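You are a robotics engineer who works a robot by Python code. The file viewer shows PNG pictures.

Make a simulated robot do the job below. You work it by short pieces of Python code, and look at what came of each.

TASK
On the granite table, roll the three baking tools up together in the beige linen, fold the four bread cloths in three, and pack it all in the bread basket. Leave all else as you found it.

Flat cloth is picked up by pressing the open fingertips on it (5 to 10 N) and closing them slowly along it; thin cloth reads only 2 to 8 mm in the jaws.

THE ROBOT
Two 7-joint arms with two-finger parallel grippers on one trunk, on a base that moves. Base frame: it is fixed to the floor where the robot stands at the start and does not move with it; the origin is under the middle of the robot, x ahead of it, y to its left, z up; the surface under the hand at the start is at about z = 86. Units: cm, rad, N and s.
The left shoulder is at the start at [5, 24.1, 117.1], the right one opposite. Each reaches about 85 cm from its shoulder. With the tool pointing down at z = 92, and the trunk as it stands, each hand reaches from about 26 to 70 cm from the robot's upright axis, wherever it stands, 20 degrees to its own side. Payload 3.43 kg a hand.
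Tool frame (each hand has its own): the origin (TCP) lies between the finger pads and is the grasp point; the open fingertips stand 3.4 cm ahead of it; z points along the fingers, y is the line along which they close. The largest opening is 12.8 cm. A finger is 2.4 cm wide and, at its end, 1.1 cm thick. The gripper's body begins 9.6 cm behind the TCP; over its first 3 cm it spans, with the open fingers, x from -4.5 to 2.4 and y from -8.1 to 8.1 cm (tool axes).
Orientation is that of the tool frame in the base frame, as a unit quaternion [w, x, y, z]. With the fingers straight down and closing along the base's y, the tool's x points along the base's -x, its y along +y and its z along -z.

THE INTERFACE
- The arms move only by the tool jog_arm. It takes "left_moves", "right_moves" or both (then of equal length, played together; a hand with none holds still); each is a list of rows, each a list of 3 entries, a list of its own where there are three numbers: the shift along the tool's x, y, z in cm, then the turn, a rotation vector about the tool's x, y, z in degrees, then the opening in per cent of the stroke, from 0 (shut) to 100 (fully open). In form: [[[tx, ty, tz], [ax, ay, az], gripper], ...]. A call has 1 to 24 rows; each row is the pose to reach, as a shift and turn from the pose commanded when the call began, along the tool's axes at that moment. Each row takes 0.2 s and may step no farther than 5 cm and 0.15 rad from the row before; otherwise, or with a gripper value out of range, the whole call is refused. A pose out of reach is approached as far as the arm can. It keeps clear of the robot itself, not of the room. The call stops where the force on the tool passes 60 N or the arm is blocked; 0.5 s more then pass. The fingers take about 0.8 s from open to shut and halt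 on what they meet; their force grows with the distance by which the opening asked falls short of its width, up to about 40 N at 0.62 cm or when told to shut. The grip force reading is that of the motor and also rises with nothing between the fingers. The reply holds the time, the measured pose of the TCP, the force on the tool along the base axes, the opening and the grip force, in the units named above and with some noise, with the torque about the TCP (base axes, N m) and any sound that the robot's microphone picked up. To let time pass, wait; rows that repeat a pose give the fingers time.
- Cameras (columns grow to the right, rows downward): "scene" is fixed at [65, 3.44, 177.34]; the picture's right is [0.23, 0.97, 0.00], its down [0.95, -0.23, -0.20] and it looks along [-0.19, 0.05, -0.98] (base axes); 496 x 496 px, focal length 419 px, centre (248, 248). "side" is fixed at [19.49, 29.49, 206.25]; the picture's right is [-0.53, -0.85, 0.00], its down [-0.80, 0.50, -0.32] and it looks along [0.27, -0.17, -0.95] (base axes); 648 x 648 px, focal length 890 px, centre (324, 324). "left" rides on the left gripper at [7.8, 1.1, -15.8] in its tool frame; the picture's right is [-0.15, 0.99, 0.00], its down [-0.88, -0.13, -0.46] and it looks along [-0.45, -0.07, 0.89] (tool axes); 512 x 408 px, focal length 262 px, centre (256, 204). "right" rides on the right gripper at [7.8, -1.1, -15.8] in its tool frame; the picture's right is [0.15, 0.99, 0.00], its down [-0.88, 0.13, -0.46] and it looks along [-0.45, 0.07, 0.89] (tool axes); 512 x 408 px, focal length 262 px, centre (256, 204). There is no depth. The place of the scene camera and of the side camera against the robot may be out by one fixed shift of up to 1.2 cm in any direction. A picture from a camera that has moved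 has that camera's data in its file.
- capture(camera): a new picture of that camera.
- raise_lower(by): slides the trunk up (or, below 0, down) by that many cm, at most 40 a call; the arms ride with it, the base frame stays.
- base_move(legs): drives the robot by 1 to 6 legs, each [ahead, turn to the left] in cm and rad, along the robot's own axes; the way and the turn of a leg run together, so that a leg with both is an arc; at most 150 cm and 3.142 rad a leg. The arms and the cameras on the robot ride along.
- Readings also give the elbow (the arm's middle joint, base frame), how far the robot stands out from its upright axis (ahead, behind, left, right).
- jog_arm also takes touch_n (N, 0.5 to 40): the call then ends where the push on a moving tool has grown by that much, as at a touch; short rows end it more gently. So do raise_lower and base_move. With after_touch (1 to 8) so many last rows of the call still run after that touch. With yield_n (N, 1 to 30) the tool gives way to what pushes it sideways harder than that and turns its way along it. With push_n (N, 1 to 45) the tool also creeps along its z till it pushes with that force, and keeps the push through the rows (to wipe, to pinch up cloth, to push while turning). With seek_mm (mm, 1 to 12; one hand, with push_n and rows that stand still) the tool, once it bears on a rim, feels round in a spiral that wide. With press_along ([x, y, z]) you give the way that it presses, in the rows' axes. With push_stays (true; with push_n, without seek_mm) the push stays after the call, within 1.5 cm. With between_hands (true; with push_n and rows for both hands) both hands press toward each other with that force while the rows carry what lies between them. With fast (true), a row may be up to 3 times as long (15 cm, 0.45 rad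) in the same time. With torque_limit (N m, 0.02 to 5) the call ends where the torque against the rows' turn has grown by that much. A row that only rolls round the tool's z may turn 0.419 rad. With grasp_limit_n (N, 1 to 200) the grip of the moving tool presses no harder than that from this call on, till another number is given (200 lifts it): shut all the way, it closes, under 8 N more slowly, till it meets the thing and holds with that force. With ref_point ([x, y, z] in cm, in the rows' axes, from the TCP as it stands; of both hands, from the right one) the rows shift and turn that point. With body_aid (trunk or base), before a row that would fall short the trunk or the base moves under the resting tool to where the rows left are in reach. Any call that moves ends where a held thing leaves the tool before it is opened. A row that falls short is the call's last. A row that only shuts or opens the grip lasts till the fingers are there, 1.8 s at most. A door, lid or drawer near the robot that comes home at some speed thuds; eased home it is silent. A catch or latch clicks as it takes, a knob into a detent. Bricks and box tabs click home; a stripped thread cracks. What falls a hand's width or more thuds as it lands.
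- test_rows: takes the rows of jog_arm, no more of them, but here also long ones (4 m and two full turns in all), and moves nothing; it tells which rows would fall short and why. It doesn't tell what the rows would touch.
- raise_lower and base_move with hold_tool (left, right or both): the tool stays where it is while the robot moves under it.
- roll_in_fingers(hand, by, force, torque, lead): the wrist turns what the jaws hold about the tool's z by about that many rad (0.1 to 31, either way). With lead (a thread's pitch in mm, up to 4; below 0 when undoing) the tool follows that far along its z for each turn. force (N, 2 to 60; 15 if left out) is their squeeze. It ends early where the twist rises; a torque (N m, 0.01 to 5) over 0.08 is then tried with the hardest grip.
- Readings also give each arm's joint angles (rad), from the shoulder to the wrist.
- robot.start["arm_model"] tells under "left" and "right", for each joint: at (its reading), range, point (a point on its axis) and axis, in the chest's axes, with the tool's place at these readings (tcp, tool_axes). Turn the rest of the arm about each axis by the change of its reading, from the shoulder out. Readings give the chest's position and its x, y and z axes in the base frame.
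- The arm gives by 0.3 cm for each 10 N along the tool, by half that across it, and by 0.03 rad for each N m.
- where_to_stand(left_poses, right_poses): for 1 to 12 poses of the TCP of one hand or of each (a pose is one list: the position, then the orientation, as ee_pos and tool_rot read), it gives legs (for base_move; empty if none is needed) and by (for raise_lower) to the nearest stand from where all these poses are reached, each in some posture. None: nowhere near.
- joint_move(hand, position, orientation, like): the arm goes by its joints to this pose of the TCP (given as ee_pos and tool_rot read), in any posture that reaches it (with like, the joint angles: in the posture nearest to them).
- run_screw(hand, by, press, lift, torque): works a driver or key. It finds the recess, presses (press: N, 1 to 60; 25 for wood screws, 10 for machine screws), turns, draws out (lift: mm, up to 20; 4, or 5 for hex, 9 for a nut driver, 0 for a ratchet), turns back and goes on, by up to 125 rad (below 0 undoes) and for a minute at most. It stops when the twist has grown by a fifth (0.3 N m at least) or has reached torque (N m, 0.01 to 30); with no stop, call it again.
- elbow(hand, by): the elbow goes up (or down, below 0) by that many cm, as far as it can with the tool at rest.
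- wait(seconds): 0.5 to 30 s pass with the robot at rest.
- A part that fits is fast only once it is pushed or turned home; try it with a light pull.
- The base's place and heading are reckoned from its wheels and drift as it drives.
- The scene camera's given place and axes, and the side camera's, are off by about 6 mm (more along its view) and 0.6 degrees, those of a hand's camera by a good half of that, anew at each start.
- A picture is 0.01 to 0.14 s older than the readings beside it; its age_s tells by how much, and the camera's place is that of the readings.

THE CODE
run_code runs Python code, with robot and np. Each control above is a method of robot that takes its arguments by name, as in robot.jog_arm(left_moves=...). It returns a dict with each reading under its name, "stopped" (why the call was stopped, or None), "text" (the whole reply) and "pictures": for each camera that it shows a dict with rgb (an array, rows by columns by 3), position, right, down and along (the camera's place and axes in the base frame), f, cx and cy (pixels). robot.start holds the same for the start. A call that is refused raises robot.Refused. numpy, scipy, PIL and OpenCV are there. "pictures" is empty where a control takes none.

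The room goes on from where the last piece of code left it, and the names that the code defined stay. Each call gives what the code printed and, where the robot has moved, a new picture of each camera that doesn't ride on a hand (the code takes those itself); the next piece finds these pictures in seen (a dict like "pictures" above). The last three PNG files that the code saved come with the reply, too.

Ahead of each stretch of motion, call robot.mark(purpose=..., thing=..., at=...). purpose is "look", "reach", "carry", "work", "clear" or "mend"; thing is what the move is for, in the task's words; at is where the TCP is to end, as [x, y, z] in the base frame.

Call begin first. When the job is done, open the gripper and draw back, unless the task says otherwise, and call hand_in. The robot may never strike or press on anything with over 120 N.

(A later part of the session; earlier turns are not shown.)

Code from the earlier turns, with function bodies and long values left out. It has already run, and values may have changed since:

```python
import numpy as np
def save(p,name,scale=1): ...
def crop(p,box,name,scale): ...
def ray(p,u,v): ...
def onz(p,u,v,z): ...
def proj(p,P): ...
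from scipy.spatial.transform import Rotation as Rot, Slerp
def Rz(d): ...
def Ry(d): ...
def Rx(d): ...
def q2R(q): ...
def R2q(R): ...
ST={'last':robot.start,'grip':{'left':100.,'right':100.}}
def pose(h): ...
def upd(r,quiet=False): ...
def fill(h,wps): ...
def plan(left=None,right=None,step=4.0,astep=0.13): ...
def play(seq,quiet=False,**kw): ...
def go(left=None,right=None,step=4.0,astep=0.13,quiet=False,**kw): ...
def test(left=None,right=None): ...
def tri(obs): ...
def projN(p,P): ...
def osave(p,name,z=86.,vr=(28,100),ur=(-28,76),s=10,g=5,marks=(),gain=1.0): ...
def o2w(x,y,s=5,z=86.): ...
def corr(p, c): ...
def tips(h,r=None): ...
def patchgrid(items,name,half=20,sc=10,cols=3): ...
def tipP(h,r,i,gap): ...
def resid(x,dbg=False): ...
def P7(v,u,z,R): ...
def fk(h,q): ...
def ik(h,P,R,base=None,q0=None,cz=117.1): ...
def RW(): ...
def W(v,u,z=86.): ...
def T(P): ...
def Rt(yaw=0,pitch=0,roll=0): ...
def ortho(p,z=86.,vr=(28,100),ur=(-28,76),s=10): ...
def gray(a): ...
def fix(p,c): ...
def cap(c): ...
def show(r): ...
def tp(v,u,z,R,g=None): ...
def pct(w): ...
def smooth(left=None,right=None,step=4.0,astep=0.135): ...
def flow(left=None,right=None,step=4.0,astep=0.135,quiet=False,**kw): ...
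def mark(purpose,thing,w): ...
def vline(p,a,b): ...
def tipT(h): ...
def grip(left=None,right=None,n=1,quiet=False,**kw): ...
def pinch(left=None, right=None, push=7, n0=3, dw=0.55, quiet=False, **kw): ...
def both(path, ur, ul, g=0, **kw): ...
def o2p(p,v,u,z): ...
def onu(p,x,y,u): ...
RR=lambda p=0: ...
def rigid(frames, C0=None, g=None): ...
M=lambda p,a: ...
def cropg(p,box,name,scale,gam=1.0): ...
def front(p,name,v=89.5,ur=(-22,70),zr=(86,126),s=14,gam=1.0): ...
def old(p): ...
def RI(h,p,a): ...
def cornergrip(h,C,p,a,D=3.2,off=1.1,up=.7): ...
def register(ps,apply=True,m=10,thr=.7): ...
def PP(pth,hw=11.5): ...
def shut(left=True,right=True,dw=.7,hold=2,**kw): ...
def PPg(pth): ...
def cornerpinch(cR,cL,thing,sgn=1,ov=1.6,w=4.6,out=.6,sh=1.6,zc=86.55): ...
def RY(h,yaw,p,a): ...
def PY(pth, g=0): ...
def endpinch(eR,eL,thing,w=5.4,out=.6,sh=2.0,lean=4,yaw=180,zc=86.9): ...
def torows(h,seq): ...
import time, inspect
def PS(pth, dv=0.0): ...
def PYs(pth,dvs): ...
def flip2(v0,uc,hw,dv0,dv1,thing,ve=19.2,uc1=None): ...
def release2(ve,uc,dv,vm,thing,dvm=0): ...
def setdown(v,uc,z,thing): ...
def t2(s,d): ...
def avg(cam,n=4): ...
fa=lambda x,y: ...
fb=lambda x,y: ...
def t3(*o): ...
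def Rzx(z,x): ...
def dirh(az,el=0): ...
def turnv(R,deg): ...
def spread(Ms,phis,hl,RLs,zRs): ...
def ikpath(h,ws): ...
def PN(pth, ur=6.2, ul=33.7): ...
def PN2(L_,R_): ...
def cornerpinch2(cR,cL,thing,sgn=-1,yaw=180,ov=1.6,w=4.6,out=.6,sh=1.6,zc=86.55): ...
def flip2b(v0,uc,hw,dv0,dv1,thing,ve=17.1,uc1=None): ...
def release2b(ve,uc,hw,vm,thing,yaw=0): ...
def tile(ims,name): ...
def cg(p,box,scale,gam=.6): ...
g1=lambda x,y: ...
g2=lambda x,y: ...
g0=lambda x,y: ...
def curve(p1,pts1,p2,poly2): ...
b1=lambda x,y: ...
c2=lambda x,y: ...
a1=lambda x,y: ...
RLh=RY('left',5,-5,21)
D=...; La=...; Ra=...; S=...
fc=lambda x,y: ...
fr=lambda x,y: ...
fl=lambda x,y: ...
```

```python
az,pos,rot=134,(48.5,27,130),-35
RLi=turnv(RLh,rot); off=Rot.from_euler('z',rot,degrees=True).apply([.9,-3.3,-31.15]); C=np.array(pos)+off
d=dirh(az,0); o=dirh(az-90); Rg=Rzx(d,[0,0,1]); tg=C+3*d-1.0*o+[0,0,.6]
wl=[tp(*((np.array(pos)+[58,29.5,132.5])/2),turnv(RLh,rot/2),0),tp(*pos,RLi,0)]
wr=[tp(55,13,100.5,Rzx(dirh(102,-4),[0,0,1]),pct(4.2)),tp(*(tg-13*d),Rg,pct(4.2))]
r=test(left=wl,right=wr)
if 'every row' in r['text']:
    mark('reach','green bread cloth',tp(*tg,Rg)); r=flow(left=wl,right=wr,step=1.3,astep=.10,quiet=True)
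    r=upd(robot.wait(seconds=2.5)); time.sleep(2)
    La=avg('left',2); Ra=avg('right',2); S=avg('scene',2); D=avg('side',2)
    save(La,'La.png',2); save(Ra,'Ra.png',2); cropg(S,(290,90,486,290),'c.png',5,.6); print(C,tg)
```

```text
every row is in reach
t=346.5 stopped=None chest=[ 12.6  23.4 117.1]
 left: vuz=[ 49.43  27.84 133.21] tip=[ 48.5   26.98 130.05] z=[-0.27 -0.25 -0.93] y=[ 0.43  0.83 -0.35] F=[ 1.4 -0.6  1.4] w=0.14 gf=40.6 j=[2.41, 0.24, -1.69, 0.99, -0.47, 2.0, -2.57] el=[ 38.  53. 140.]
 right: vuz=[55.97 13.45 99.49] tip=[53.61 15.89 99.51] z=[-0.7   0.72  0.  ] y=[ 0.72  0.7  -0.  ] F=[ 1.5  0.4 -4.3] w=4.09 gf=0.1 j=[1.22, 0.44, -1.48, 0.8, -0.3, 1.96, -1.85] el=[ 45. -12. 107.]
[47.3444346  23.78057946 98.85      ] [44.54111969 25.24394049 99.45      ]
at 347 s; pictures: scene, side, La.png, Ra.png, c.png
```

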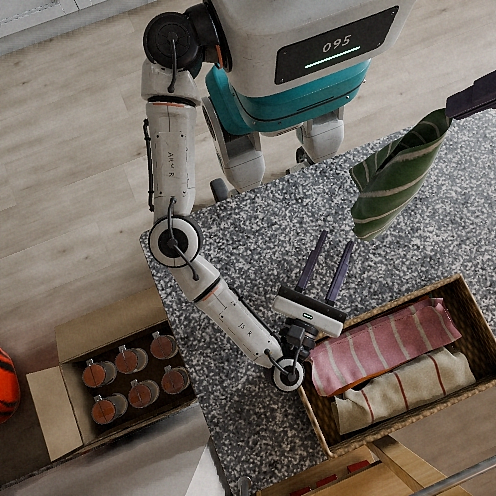

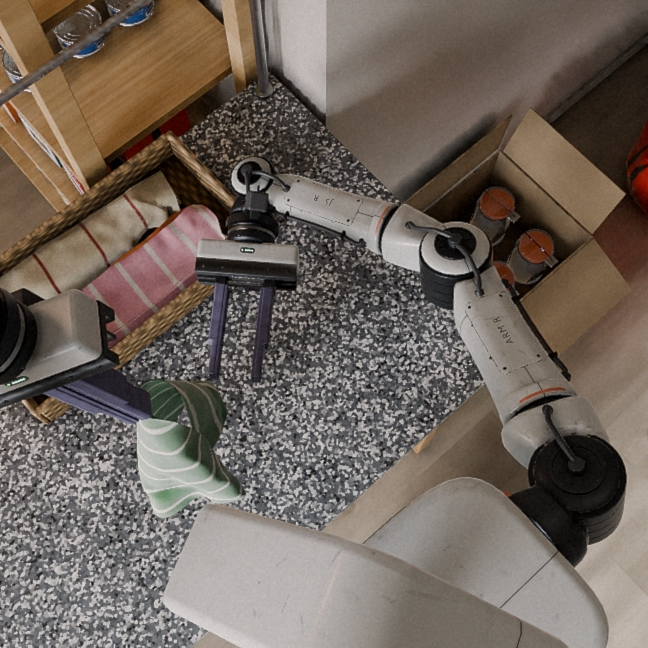

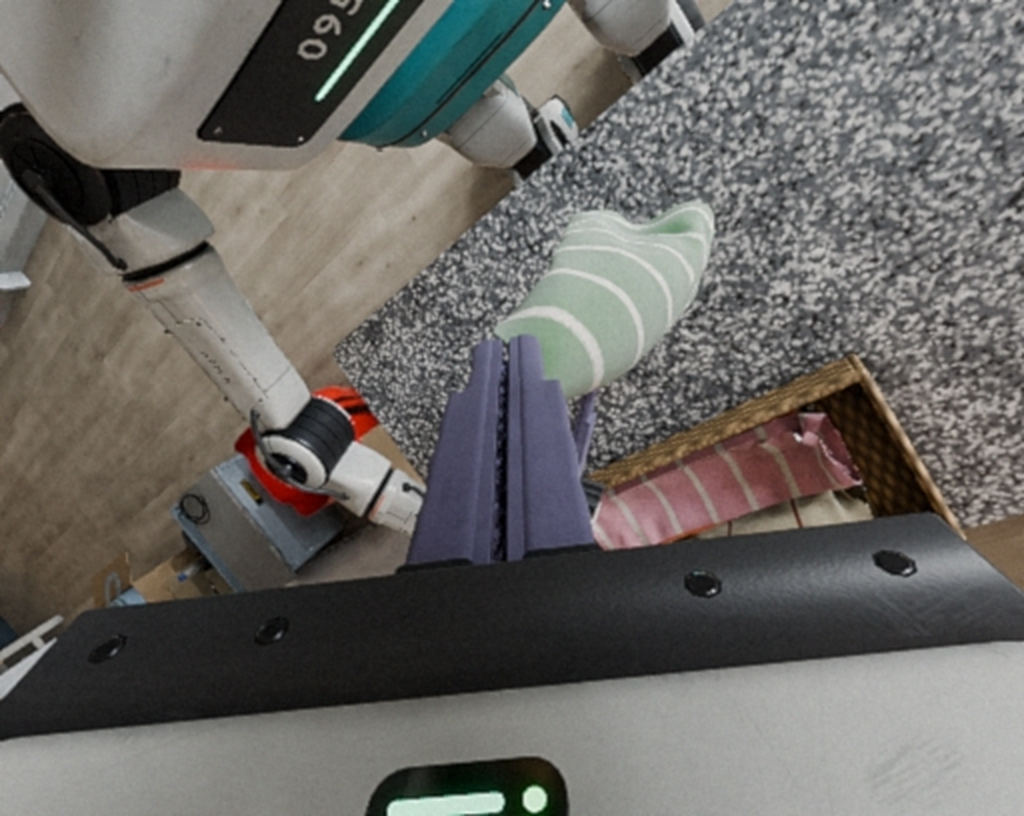

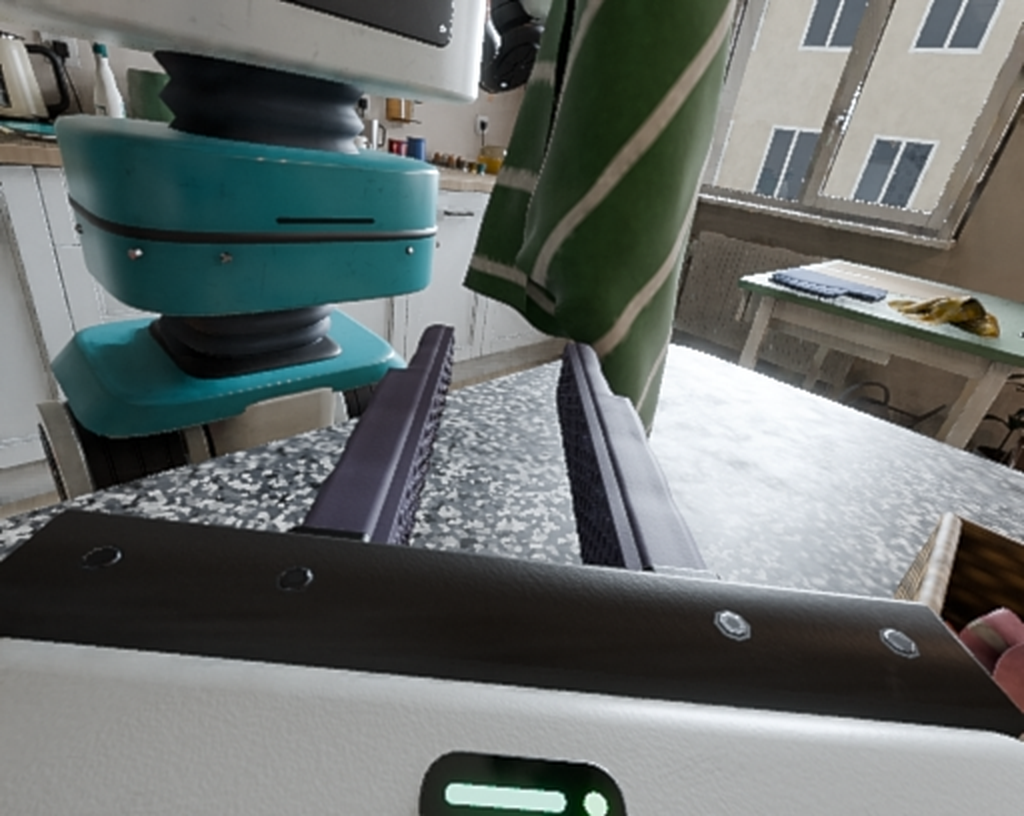

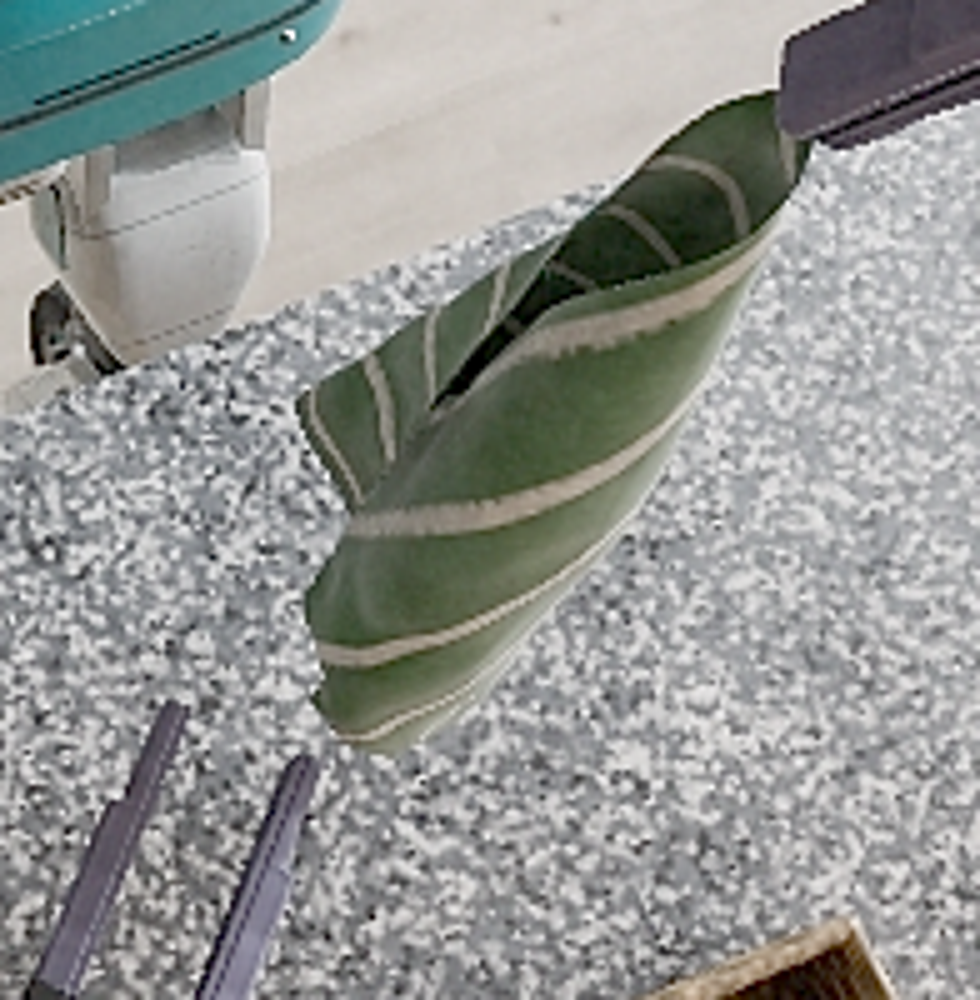

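```python
fc=lambda x,y:(S,290+x/5,90+y/5); fr=lambda x,y:(Ra,x/2,y/2)
print('pred',proj(Ra,W(*C))*2,(proj(S,W(*C))-[290,90])*5)
print('lobe hem',t3(fr(463,286),fc(295,405)))
print('lobe stripe2',t3(fr(497,175),fc(368,357)))
print('C1 stripe2 end',t3(fr(537,283),fc(352,522)))
print('C1 stripe3 end',t3(fr(598,352),fc(318,652)))
tile([cg(Ra,(220,70,340,225),7,.5),cg(S,(340,150,400,250),10.85,.55)],'a.png')
```

```text
pred [524.98560523 310.63278091] [355.45040989 521.24076121]
lobe hem (array([42. , 23.7, 98.8]), [[-0.2, -0.0], [0.1, 0.0]])
lobe stripe2 (array([ 43.2,  24.4, 105.4]), [[0.1, 0.0], [-0.1, -0.0]])
C1 stripe2 end (array([ 48. ,  23.2, 100.7]), [[-3.1, -0.2], [1.6, 0.7]])
C1 stripe3 end (array([52.8, 20.8, 99.1]), [[-14.9, -2.5], [6.2, 3.9]])
at 347 s; pictures: a.png
```

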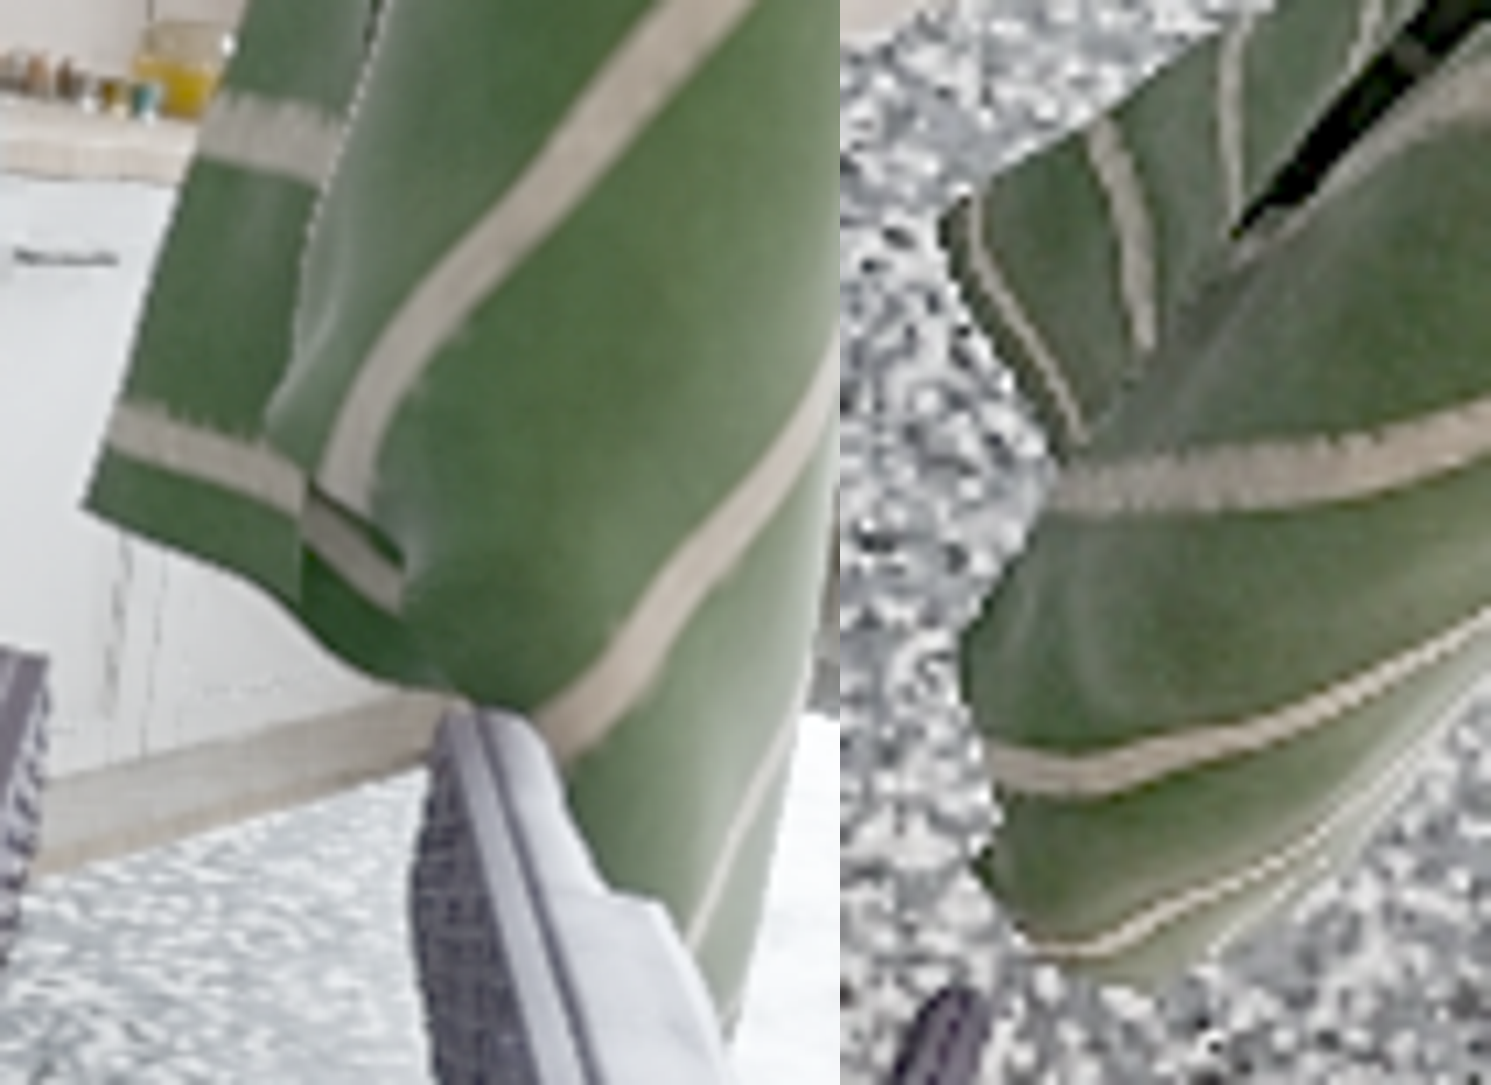

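```python
print(proj(Ra,W(48.3,21.9,103.1))*2,proj(Ra,W(52.3,19.2,101.7))*2)
C=np.array([47.3,23.8,98.75]); d=dirh(135,1); o=dirh(45); Rg=Rzx(d,[0,0,1]); tg=C+3.1*d-0.9*o+[0,0,.7]
wr=[tp(*(tg-8*d-[0,0,.7]),Rg,pct(4.2)),tp(*(tg-3.5*d-[0,0,.5]),Rg,pct(4.2)),tp(*tg,Rg,pct(4.2))]
mark('reach','green bread cloth',wr[-1]); flow(right=wr,step=[2.2,1.8,1.2],quiet=True)
r=shut(left=False,dw=1.0,hold=1)
La=cap('left'); Ra=cap('right'); S=cap('scene')
save(Ra,'Ra.png',2); cropg(S,(290,90,486,290),'c.png',5,.6)
```

```text
[526.59358747 237.70330443] [546.93426839 292.38018556]
t=351.2 stopped=None chest=[ 12.6  23.4 117.1]
 left: vuz=[ 49.43  27.84 133.21] tip=[ 48.5   26.98 130.05] z=[-0.27 -0.25 -0.93] y=[ 0.43  0.83 -0.35] F=[ 1.4 -0.5  0.8] w=0.14 gf=39.8 j=[2.41, 0.24, -1.69, 0.99, -0.47, 2.0, -2.57] el=[ 38.  53. 140.]
 right: vuz=[46.83 22.97 99.42] tip=[44.43 25.37 99.47] z=[-0.71  0.71  0.02] y=[0.71 0.71 0.  ] F=[ 0.4 -0.8 -2.2] w=0.0 gf=31.3 j=[1.15, 0.52, -1.5, 1.36, -0.3, 1.5, -1.78] el=[ 43. -15. 106.]
  >> right joints allow a turn about the tool's z of: [5.411, -1.745]
at 351 s; pictures: scene, side, Ra.png, c.png
```

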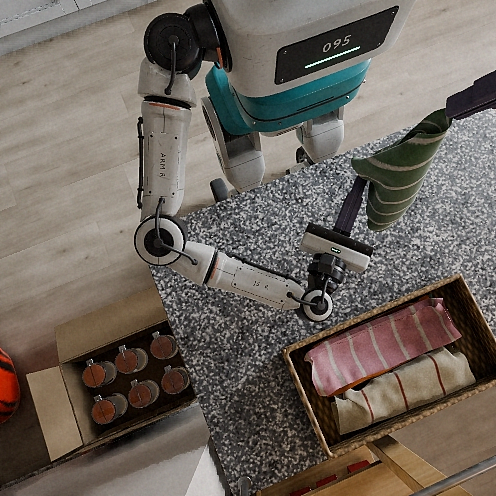

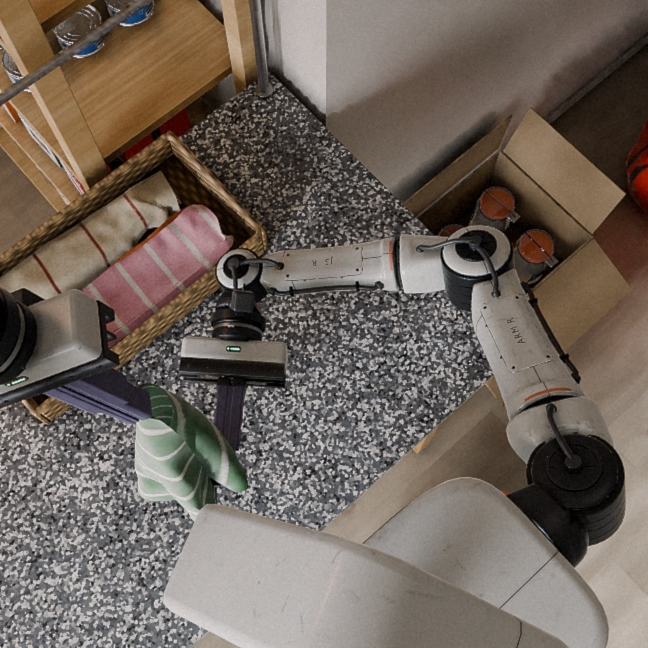

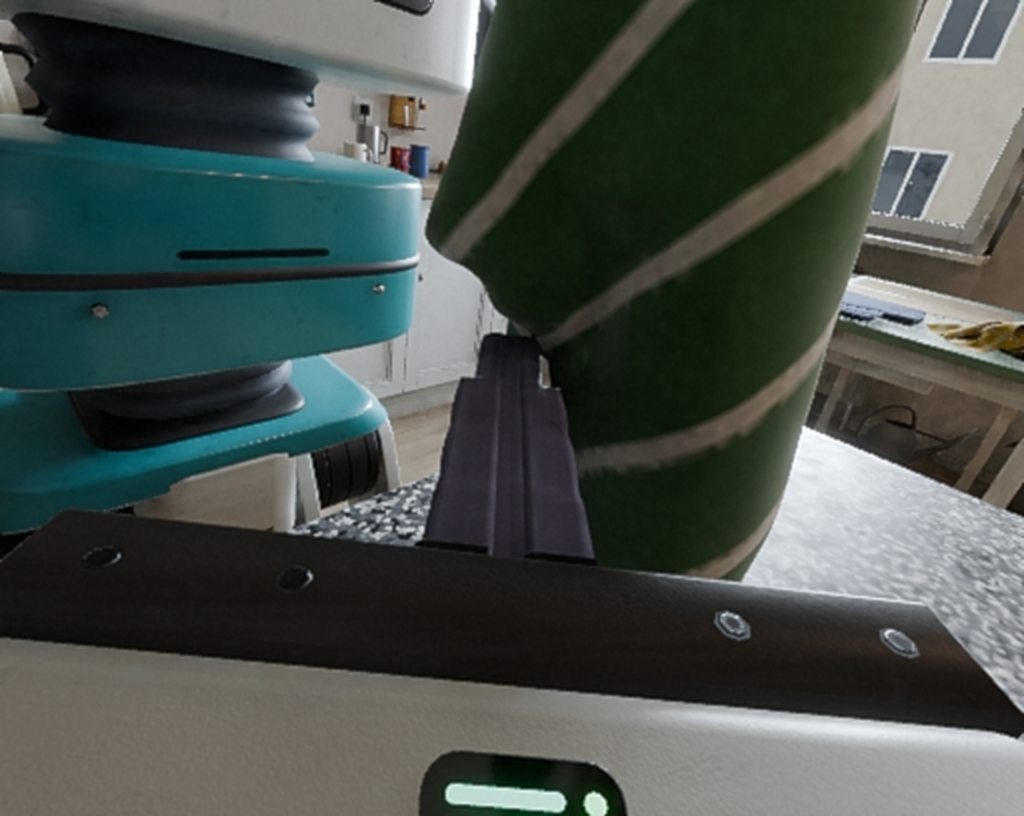

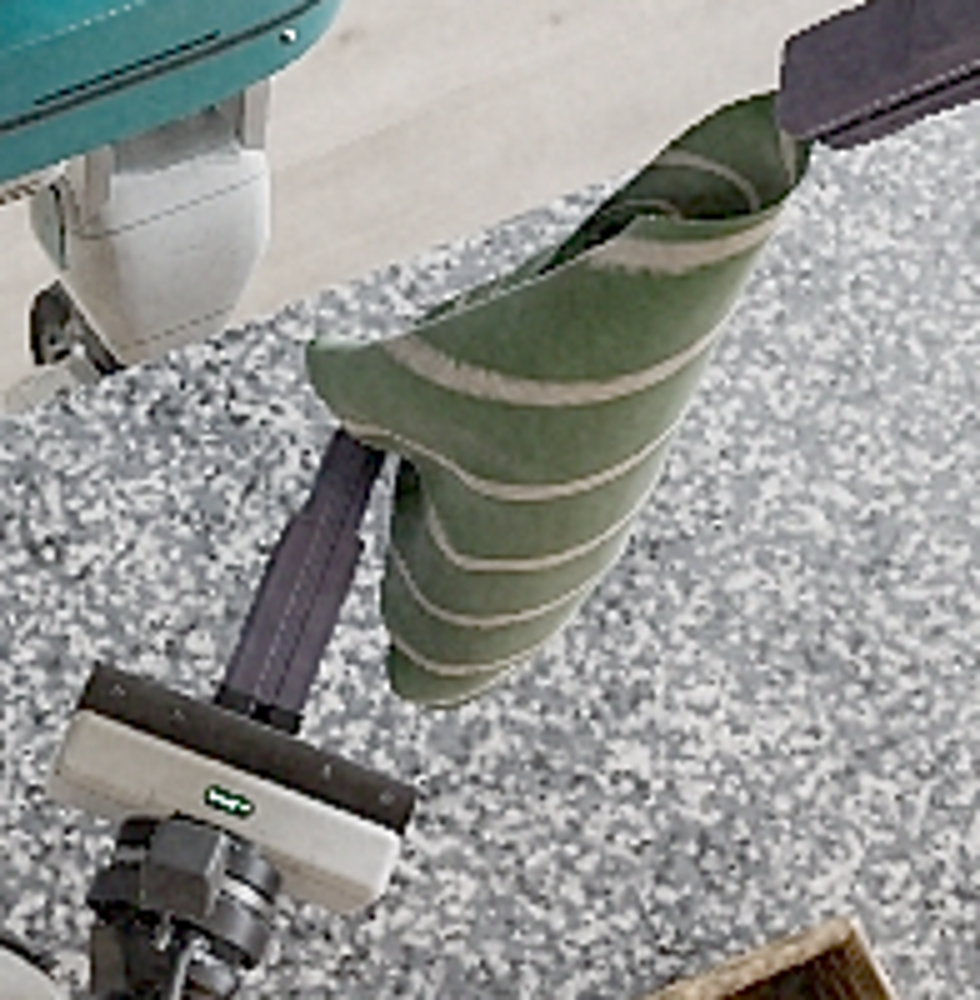

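```python
d=dirh(135,1); t0=tipT('right'); d2=dirh(71,-8); Rg2=Rzx(d2,[0,0,1])
wr=[tp(*(t0-7*d-[0,0,.8]),Rg,pct(2)),tp(53,14,100.5,Rzx(dirh(115,-3),[0,0,1]),pct(4.2)),tp(55,12.5,104,Rzx(dirh(90,-8),[0,0,1]),pct(4.2)),tp(55.5,13,106,Rg2,pct(4.2))]
wl=[tp(48.5,27,130.3,RLi,0),tp(51,28,131,turnv(RLh,-15),0),tp(55,28.5,132,turnv(RLh,18),0),tp(58,28.5,132.5,turnv(RLh,48),0)]
r=test(left=wl,right=wr)
if 'every row' in r['text']:
    mark('mend','green bread cloth',wr[-1]); r=flow(left=wl,right=wr,step=2,astep=.11,quiet=True)
    r=upd(robot.wait(seconds=2.5)); time.sleep(2)
    La=avg('left',2); Ra=avg('right',2); S=avg('scene',2); D=avg('side',2)
    save(La,'La.png',2); save(Ra,'Ra.png',2); cropg(S,(300,130,496,330),'c.png',5,.6)
```

```text
every row is in reach
t=357.9 stopped=None chest=[ 12.6  23.4 117. ]
 left: vuz=[ 57.34  29.47 135.67] tip=[ 58.07  28.44 132.51] z=[ 0.21 -0.3  -0.93] y=[-0.77  0.54 -0.35] F=[ 0.4 -1.8  0.6] w=0.14 gf=40.1 j=[2.68, 0.27, -2.07, 1.08, -0.51, 1.62, -1.44] el=[ 32.  54. 144.]
 right: vuz=[ 54.45   9.88 106.45] tip=[ 55.55  13.06 105.96] z=[ 0.32  0.93 -0.14] y=[ 0.94 -0.33 -0.  ] F=[ 0.5  0.8 -1.8] w=4.21 gf=0.1 j=[1.17, 1.41, -1.4, 2.16, -0.2, 0.48, -1.61] el=[ 24. -31. 115.]
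at 359 s; pictures: scene, side, La.png, Ra.png, c.png
```

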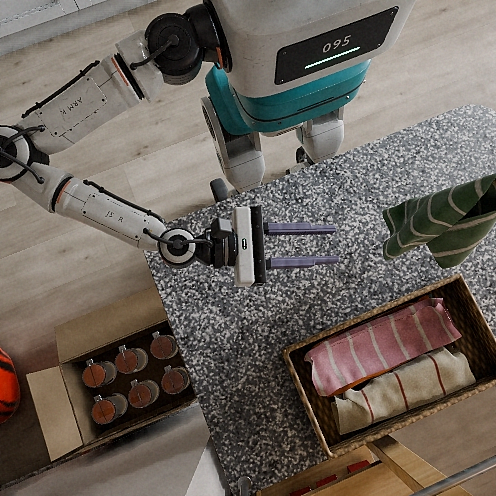

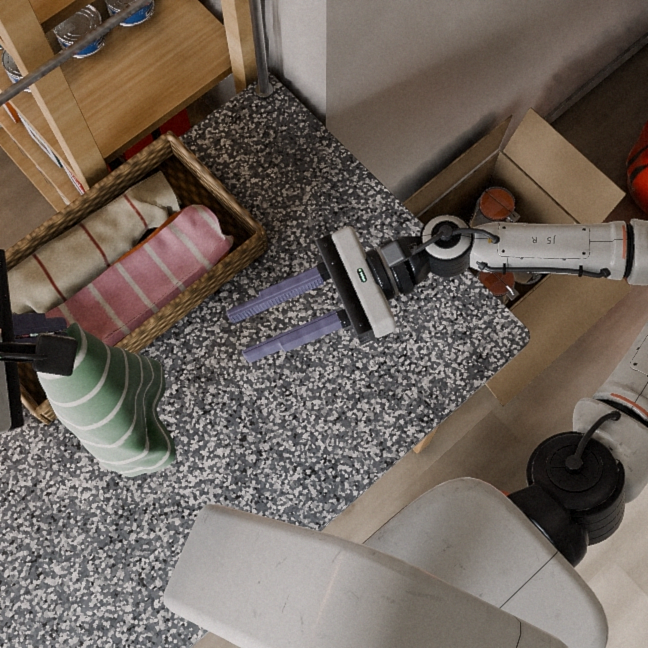

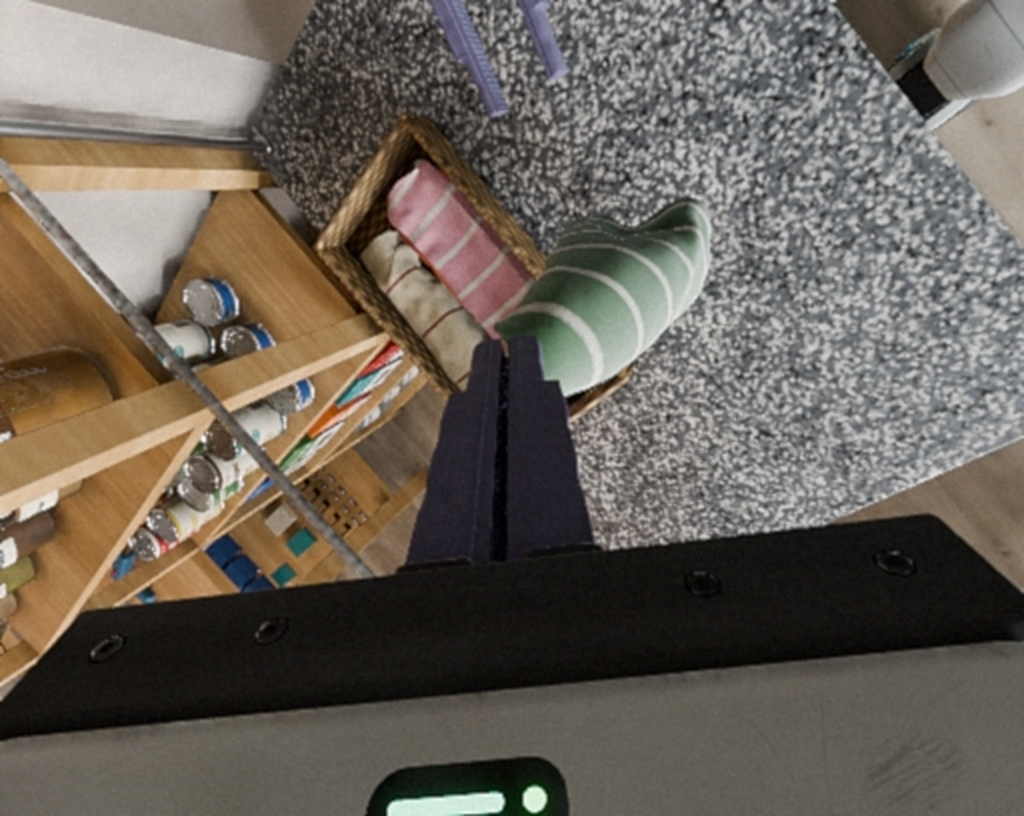

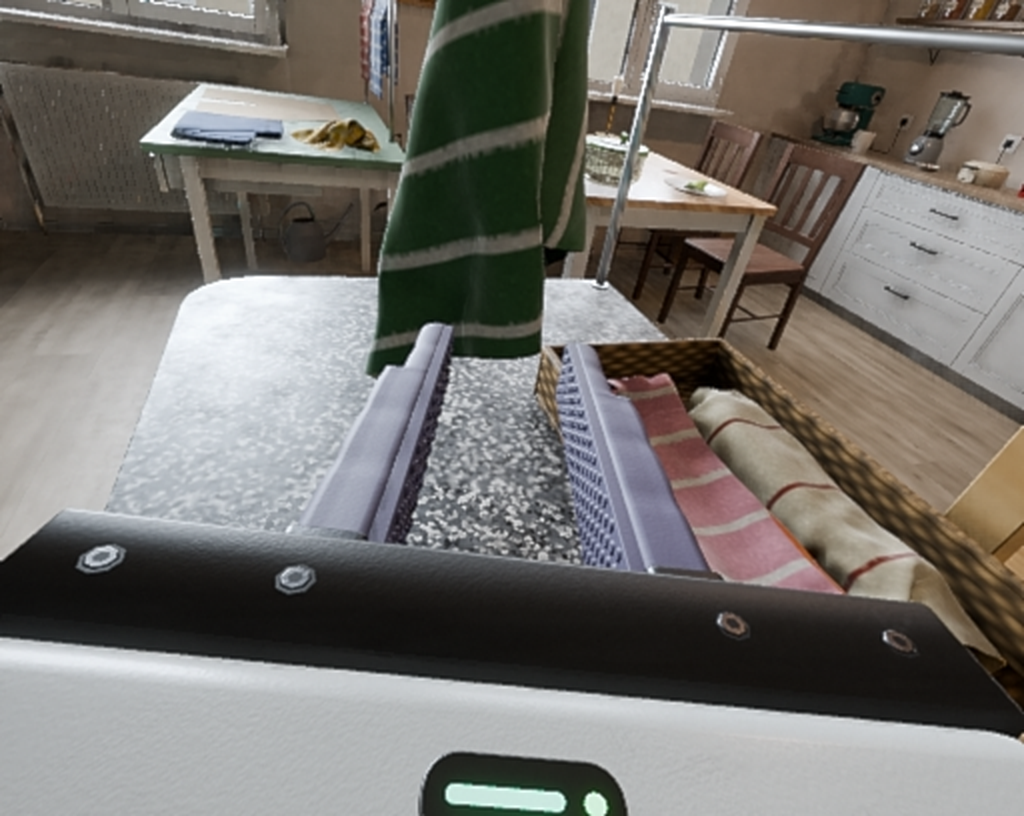

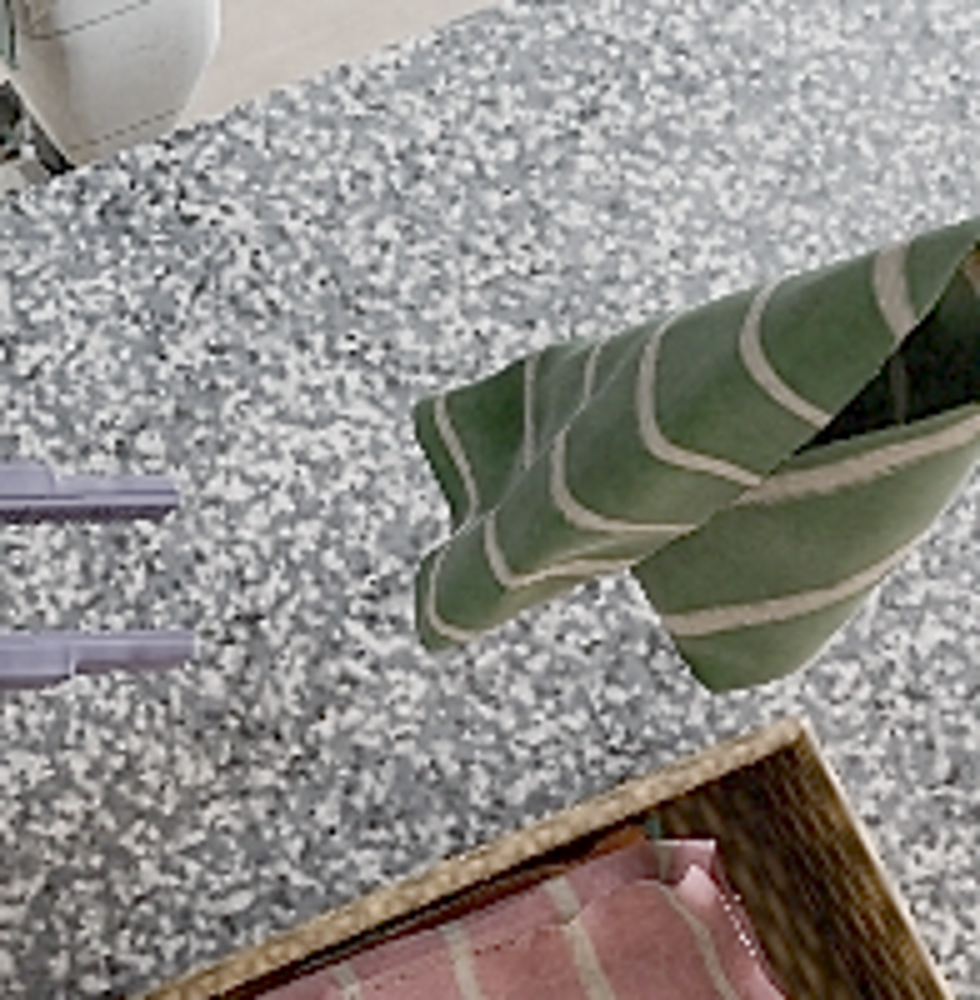

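```python
RLj=RY('left',-30,10,25); print(np.round(-RLj[2],2))
pos=(48.5,27.5,134); d=dirh(132,0); Rg=Rzx(d,[0,0,1])
wl=[tp(53.5,28,133.2,RY('left',12,10,23),0),tp(*pos,RLj,0)]
wr=[tp(54.5,12,102.5,Rzx(dirh(102,-4),[0,0,1]),pct(4)),tp(53.3,15,100.3,Rg,pct(3.8))]
r=test(left=wl,right=wr); ikpath('left',wl)
if 'every row' in r['text']:
    mark('mend','green bread cloth',wr[-1]); r=flow(left=wl,right=wr,step=1.5,astep=.10,quiet=True)
    r=upd(robot.wait(seconds=2.5)); time.sleep(2)
    La=avg('left',2); Ra=avg('right',3); S=avg('scene',3); D=avg('side',2)
    save(La,'La.png',2); save(Ra,'Ra.png',2); cropg(S,(290,90,486,290),'c.png',5,.6)
```

```text
[0.36 0.27 0.89]
every row is in reach
[2.65, 0.41, -1.86, 1.23, -0.56, 1.63, -2.04] 0.0
[2.62, 0.5, -1.66, 1.38, -0.61, 1.64, -2.59] 0.0
t=365.4 stopped=None chest=[ 12.6  23.4 117.1]
 left: vuz=[ 47.97  28.92 137.06] tip=[ 48.5   27.5  134.02] z=[ 0.16 -0.42 -0.89] y=[ 0.55  0.79 -0.27] F=[4.2 0.3 1.1] w=0.14 gf=40.3 j=[2.64, 0.5, -1.69, 1.38, -0.6, 1.64, -2.6] el=[ 32.  61. 142.]
 right: vuz=[ 55.57  12.44 100.35] tip=[ 53.29  14.96 100.34] z=[-0.67  0.74 -0.  ] y=[0.74 0.67 0.01] F=[ 1.7 -1.3 -1.8] w=3.89 gf=0.1 j=[1.23, 0.52, -1.47, 0.91, -0.28, 1.9, -1.83] el=[ 44. -14. 108.]
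at 366 s; pictures: scene, side, La.png, Ra.png, c.png
```

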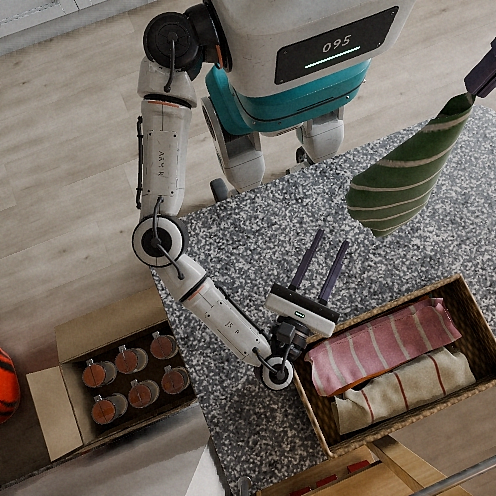

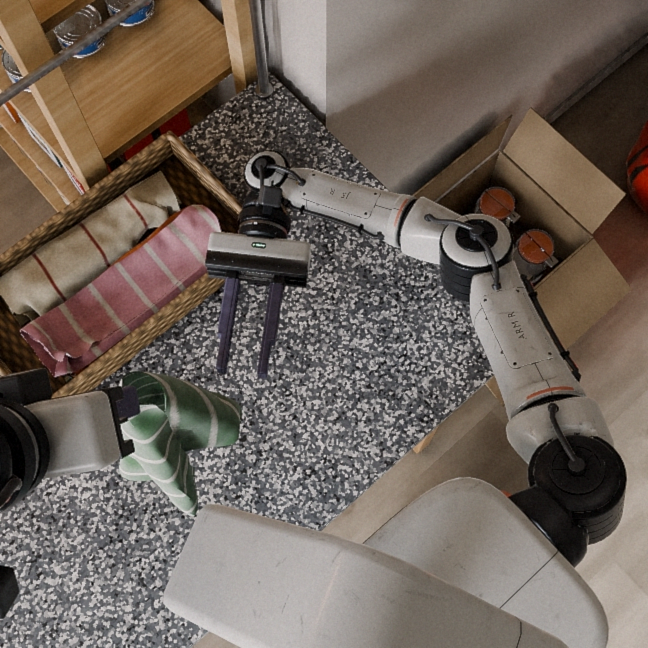

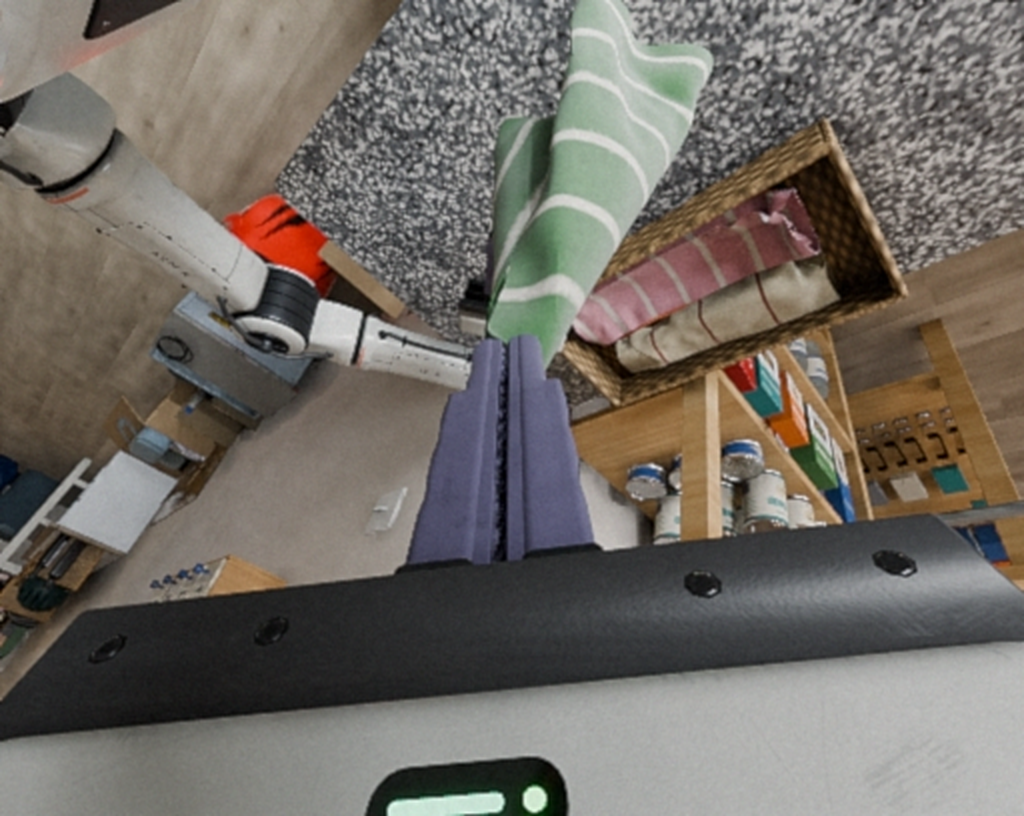

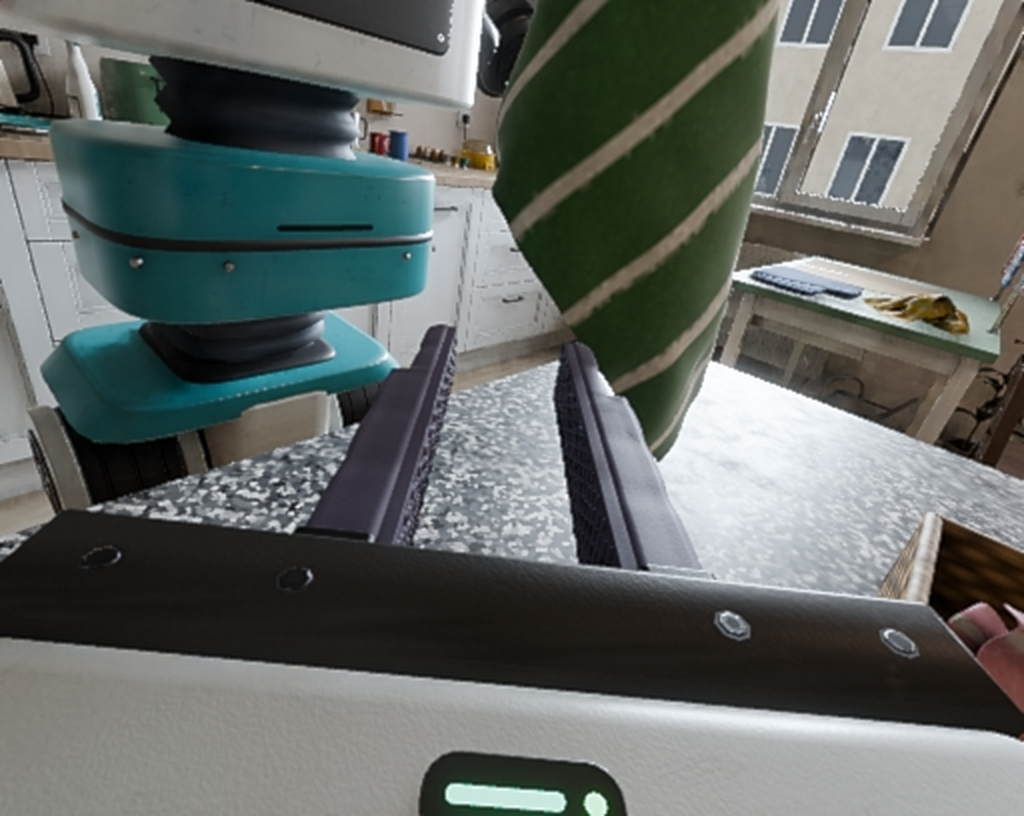

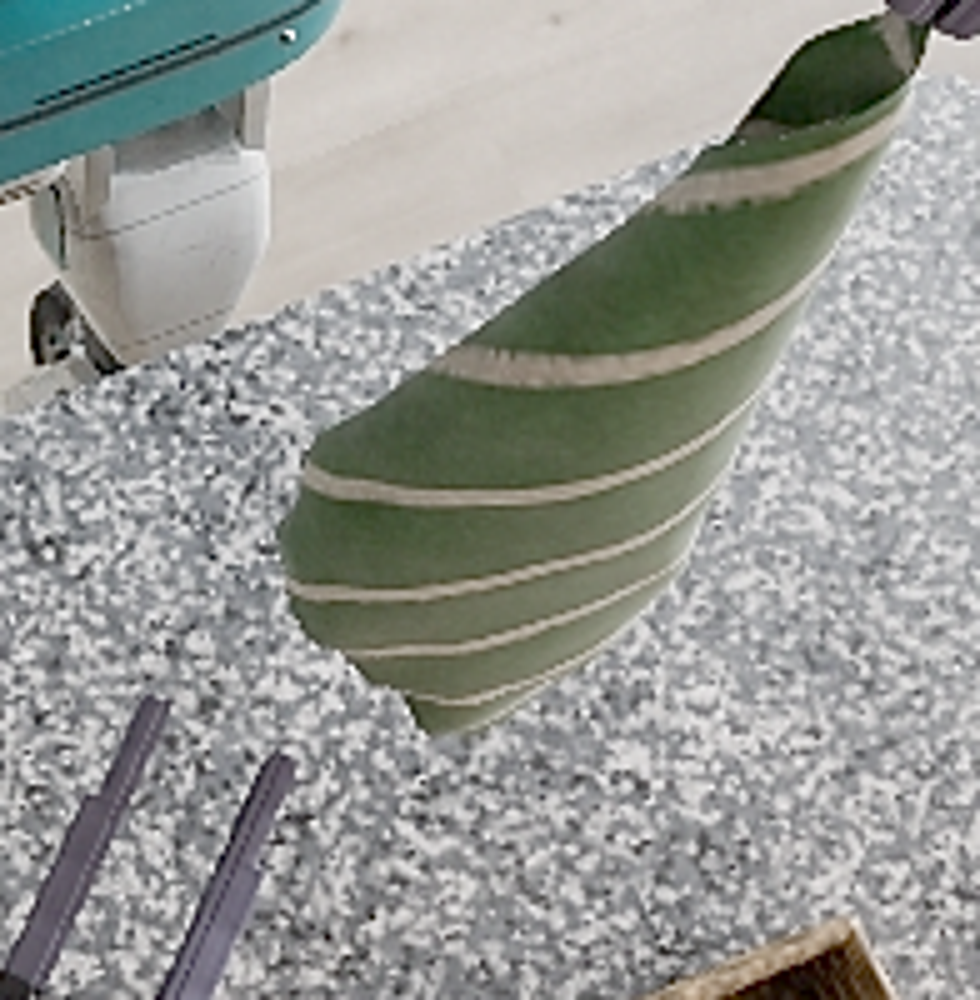

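```python
D=avg('side',5); La=avg('left',4)
cg(D,(100,355,260,530),6,.8).save('a.png'); cg(La,(225,0,375,190),5.5,1.1).save('b.png')
```

```text
at 366 s; pictures: a.png, b.png
```

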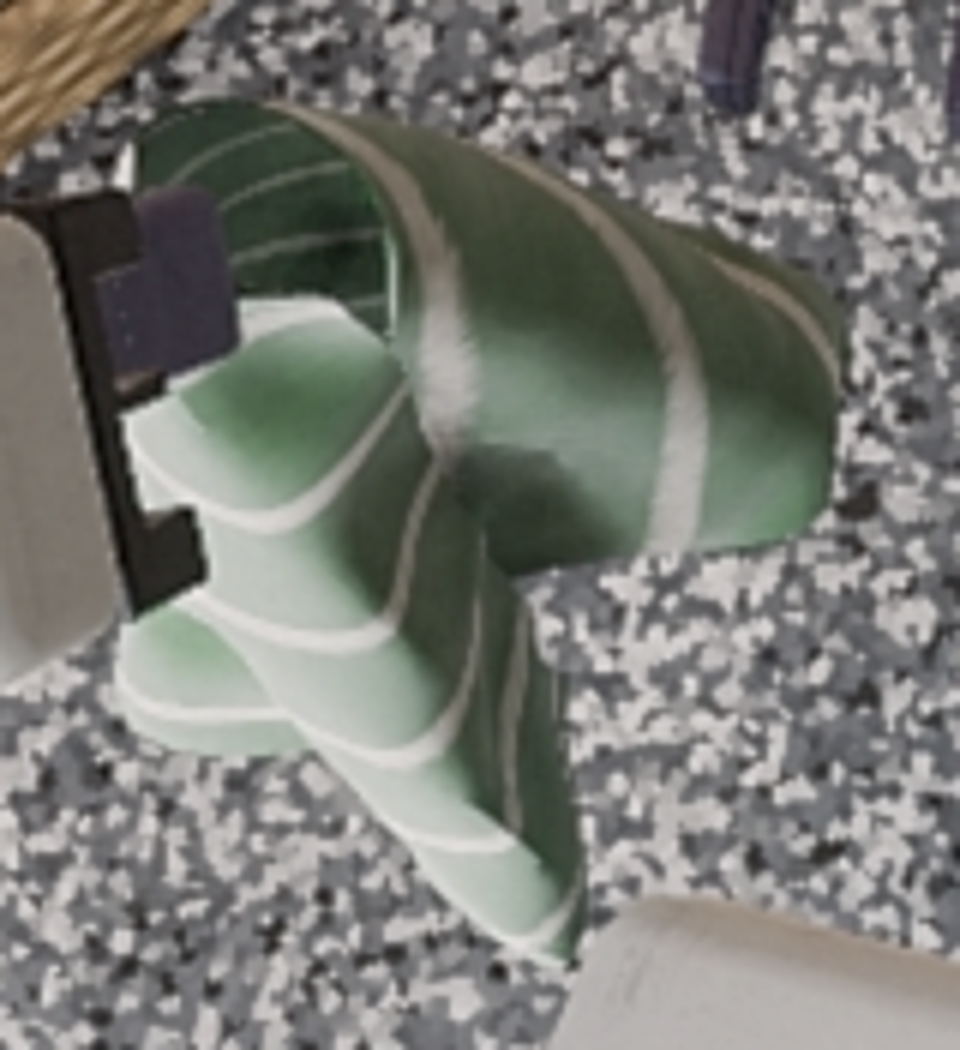

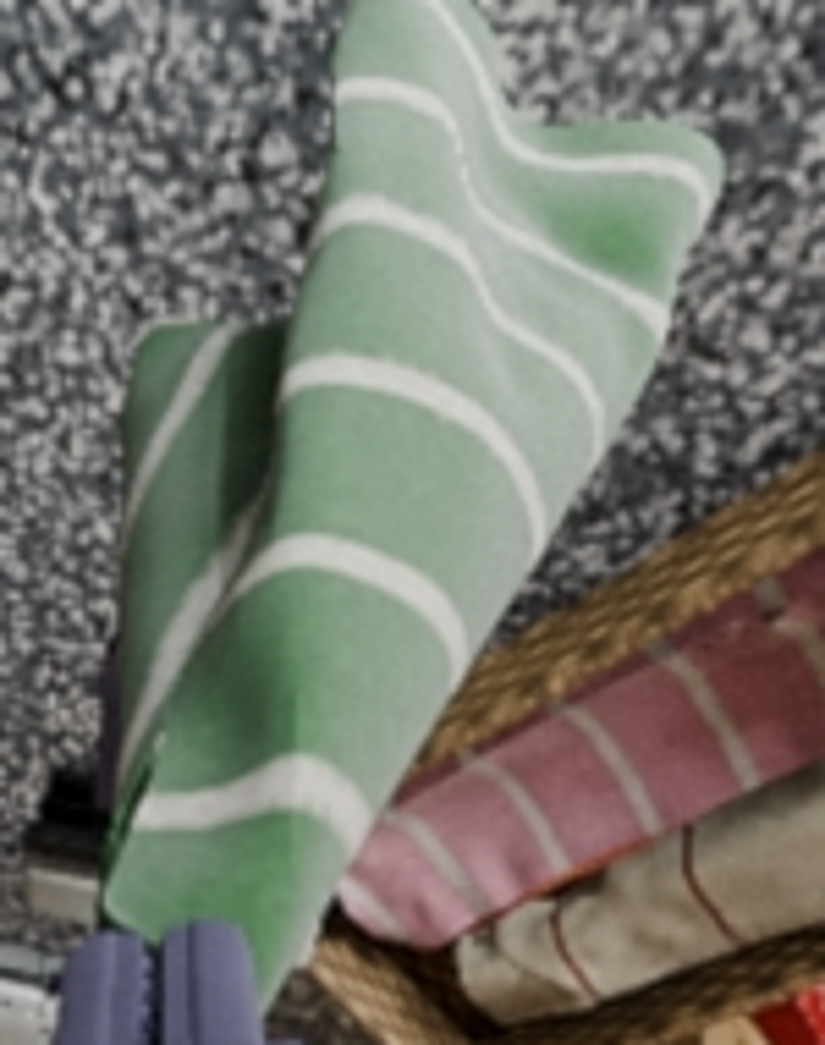

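```python
pos=(48.5,27,131)
C=np.array([47.3,23.8,99.8]); d=dirh(124,16); o=dirh(34); Rg=Rzx(d,[0,0,1]); tg=C+3*d-0.7*o+[0,0,.5]
wl=[tp(*pos,RLi,0)]*3
wr=[tp(52,14,97.5,Rzx(dirh(124,4),[0,0,1]),pct(3.6)),tp(*(tg-6*d),Rg,pct(3.6)),tp(*tg,Rg,pct(3.6))]
r=test(left=wl,right=wr); ikpath('left',wl[:1]); ikpath('right',wr)
q,_=ik('right',wr[-1][0],wr[-1][1]); r_=ST['last']; Cx=np.array(r_['chest axes']).T; c_=np.array(r_['chest position'])
out=fk('right',q); print([np.round(T(c_+Cx@np.array(p)),1).tolist() for p in out[2]] if np.ndim(out[2])==2 else out[2])
```

```text
every row is in reach
[2.54, 0.18, -1.96, 0.93, -0.28, 2.0, -2.71] 0.01
[1.1, 0.66, -1.45, 1.07, -0.23, 1.75, -1.89] 0.0
[0.98, 0.6, -1.43, 1.25, -0.12, 1.58, -1.91] 0.0
[0.97, 0.6, -1.43, 1.45, -0.12, 1.38, -1.9] 0.0
[[17.6, 5.7, 117.1], [17.5, -0.7, 117.1], [23.9, -6.0, 112.8], [39.7, -16.7, 102.2], [46.9, -10.9, 98.9], [59.5, 4.2, 93.7], [56.6, 8.6, 95.2]]
at 366 s; pictures: scene, side
```

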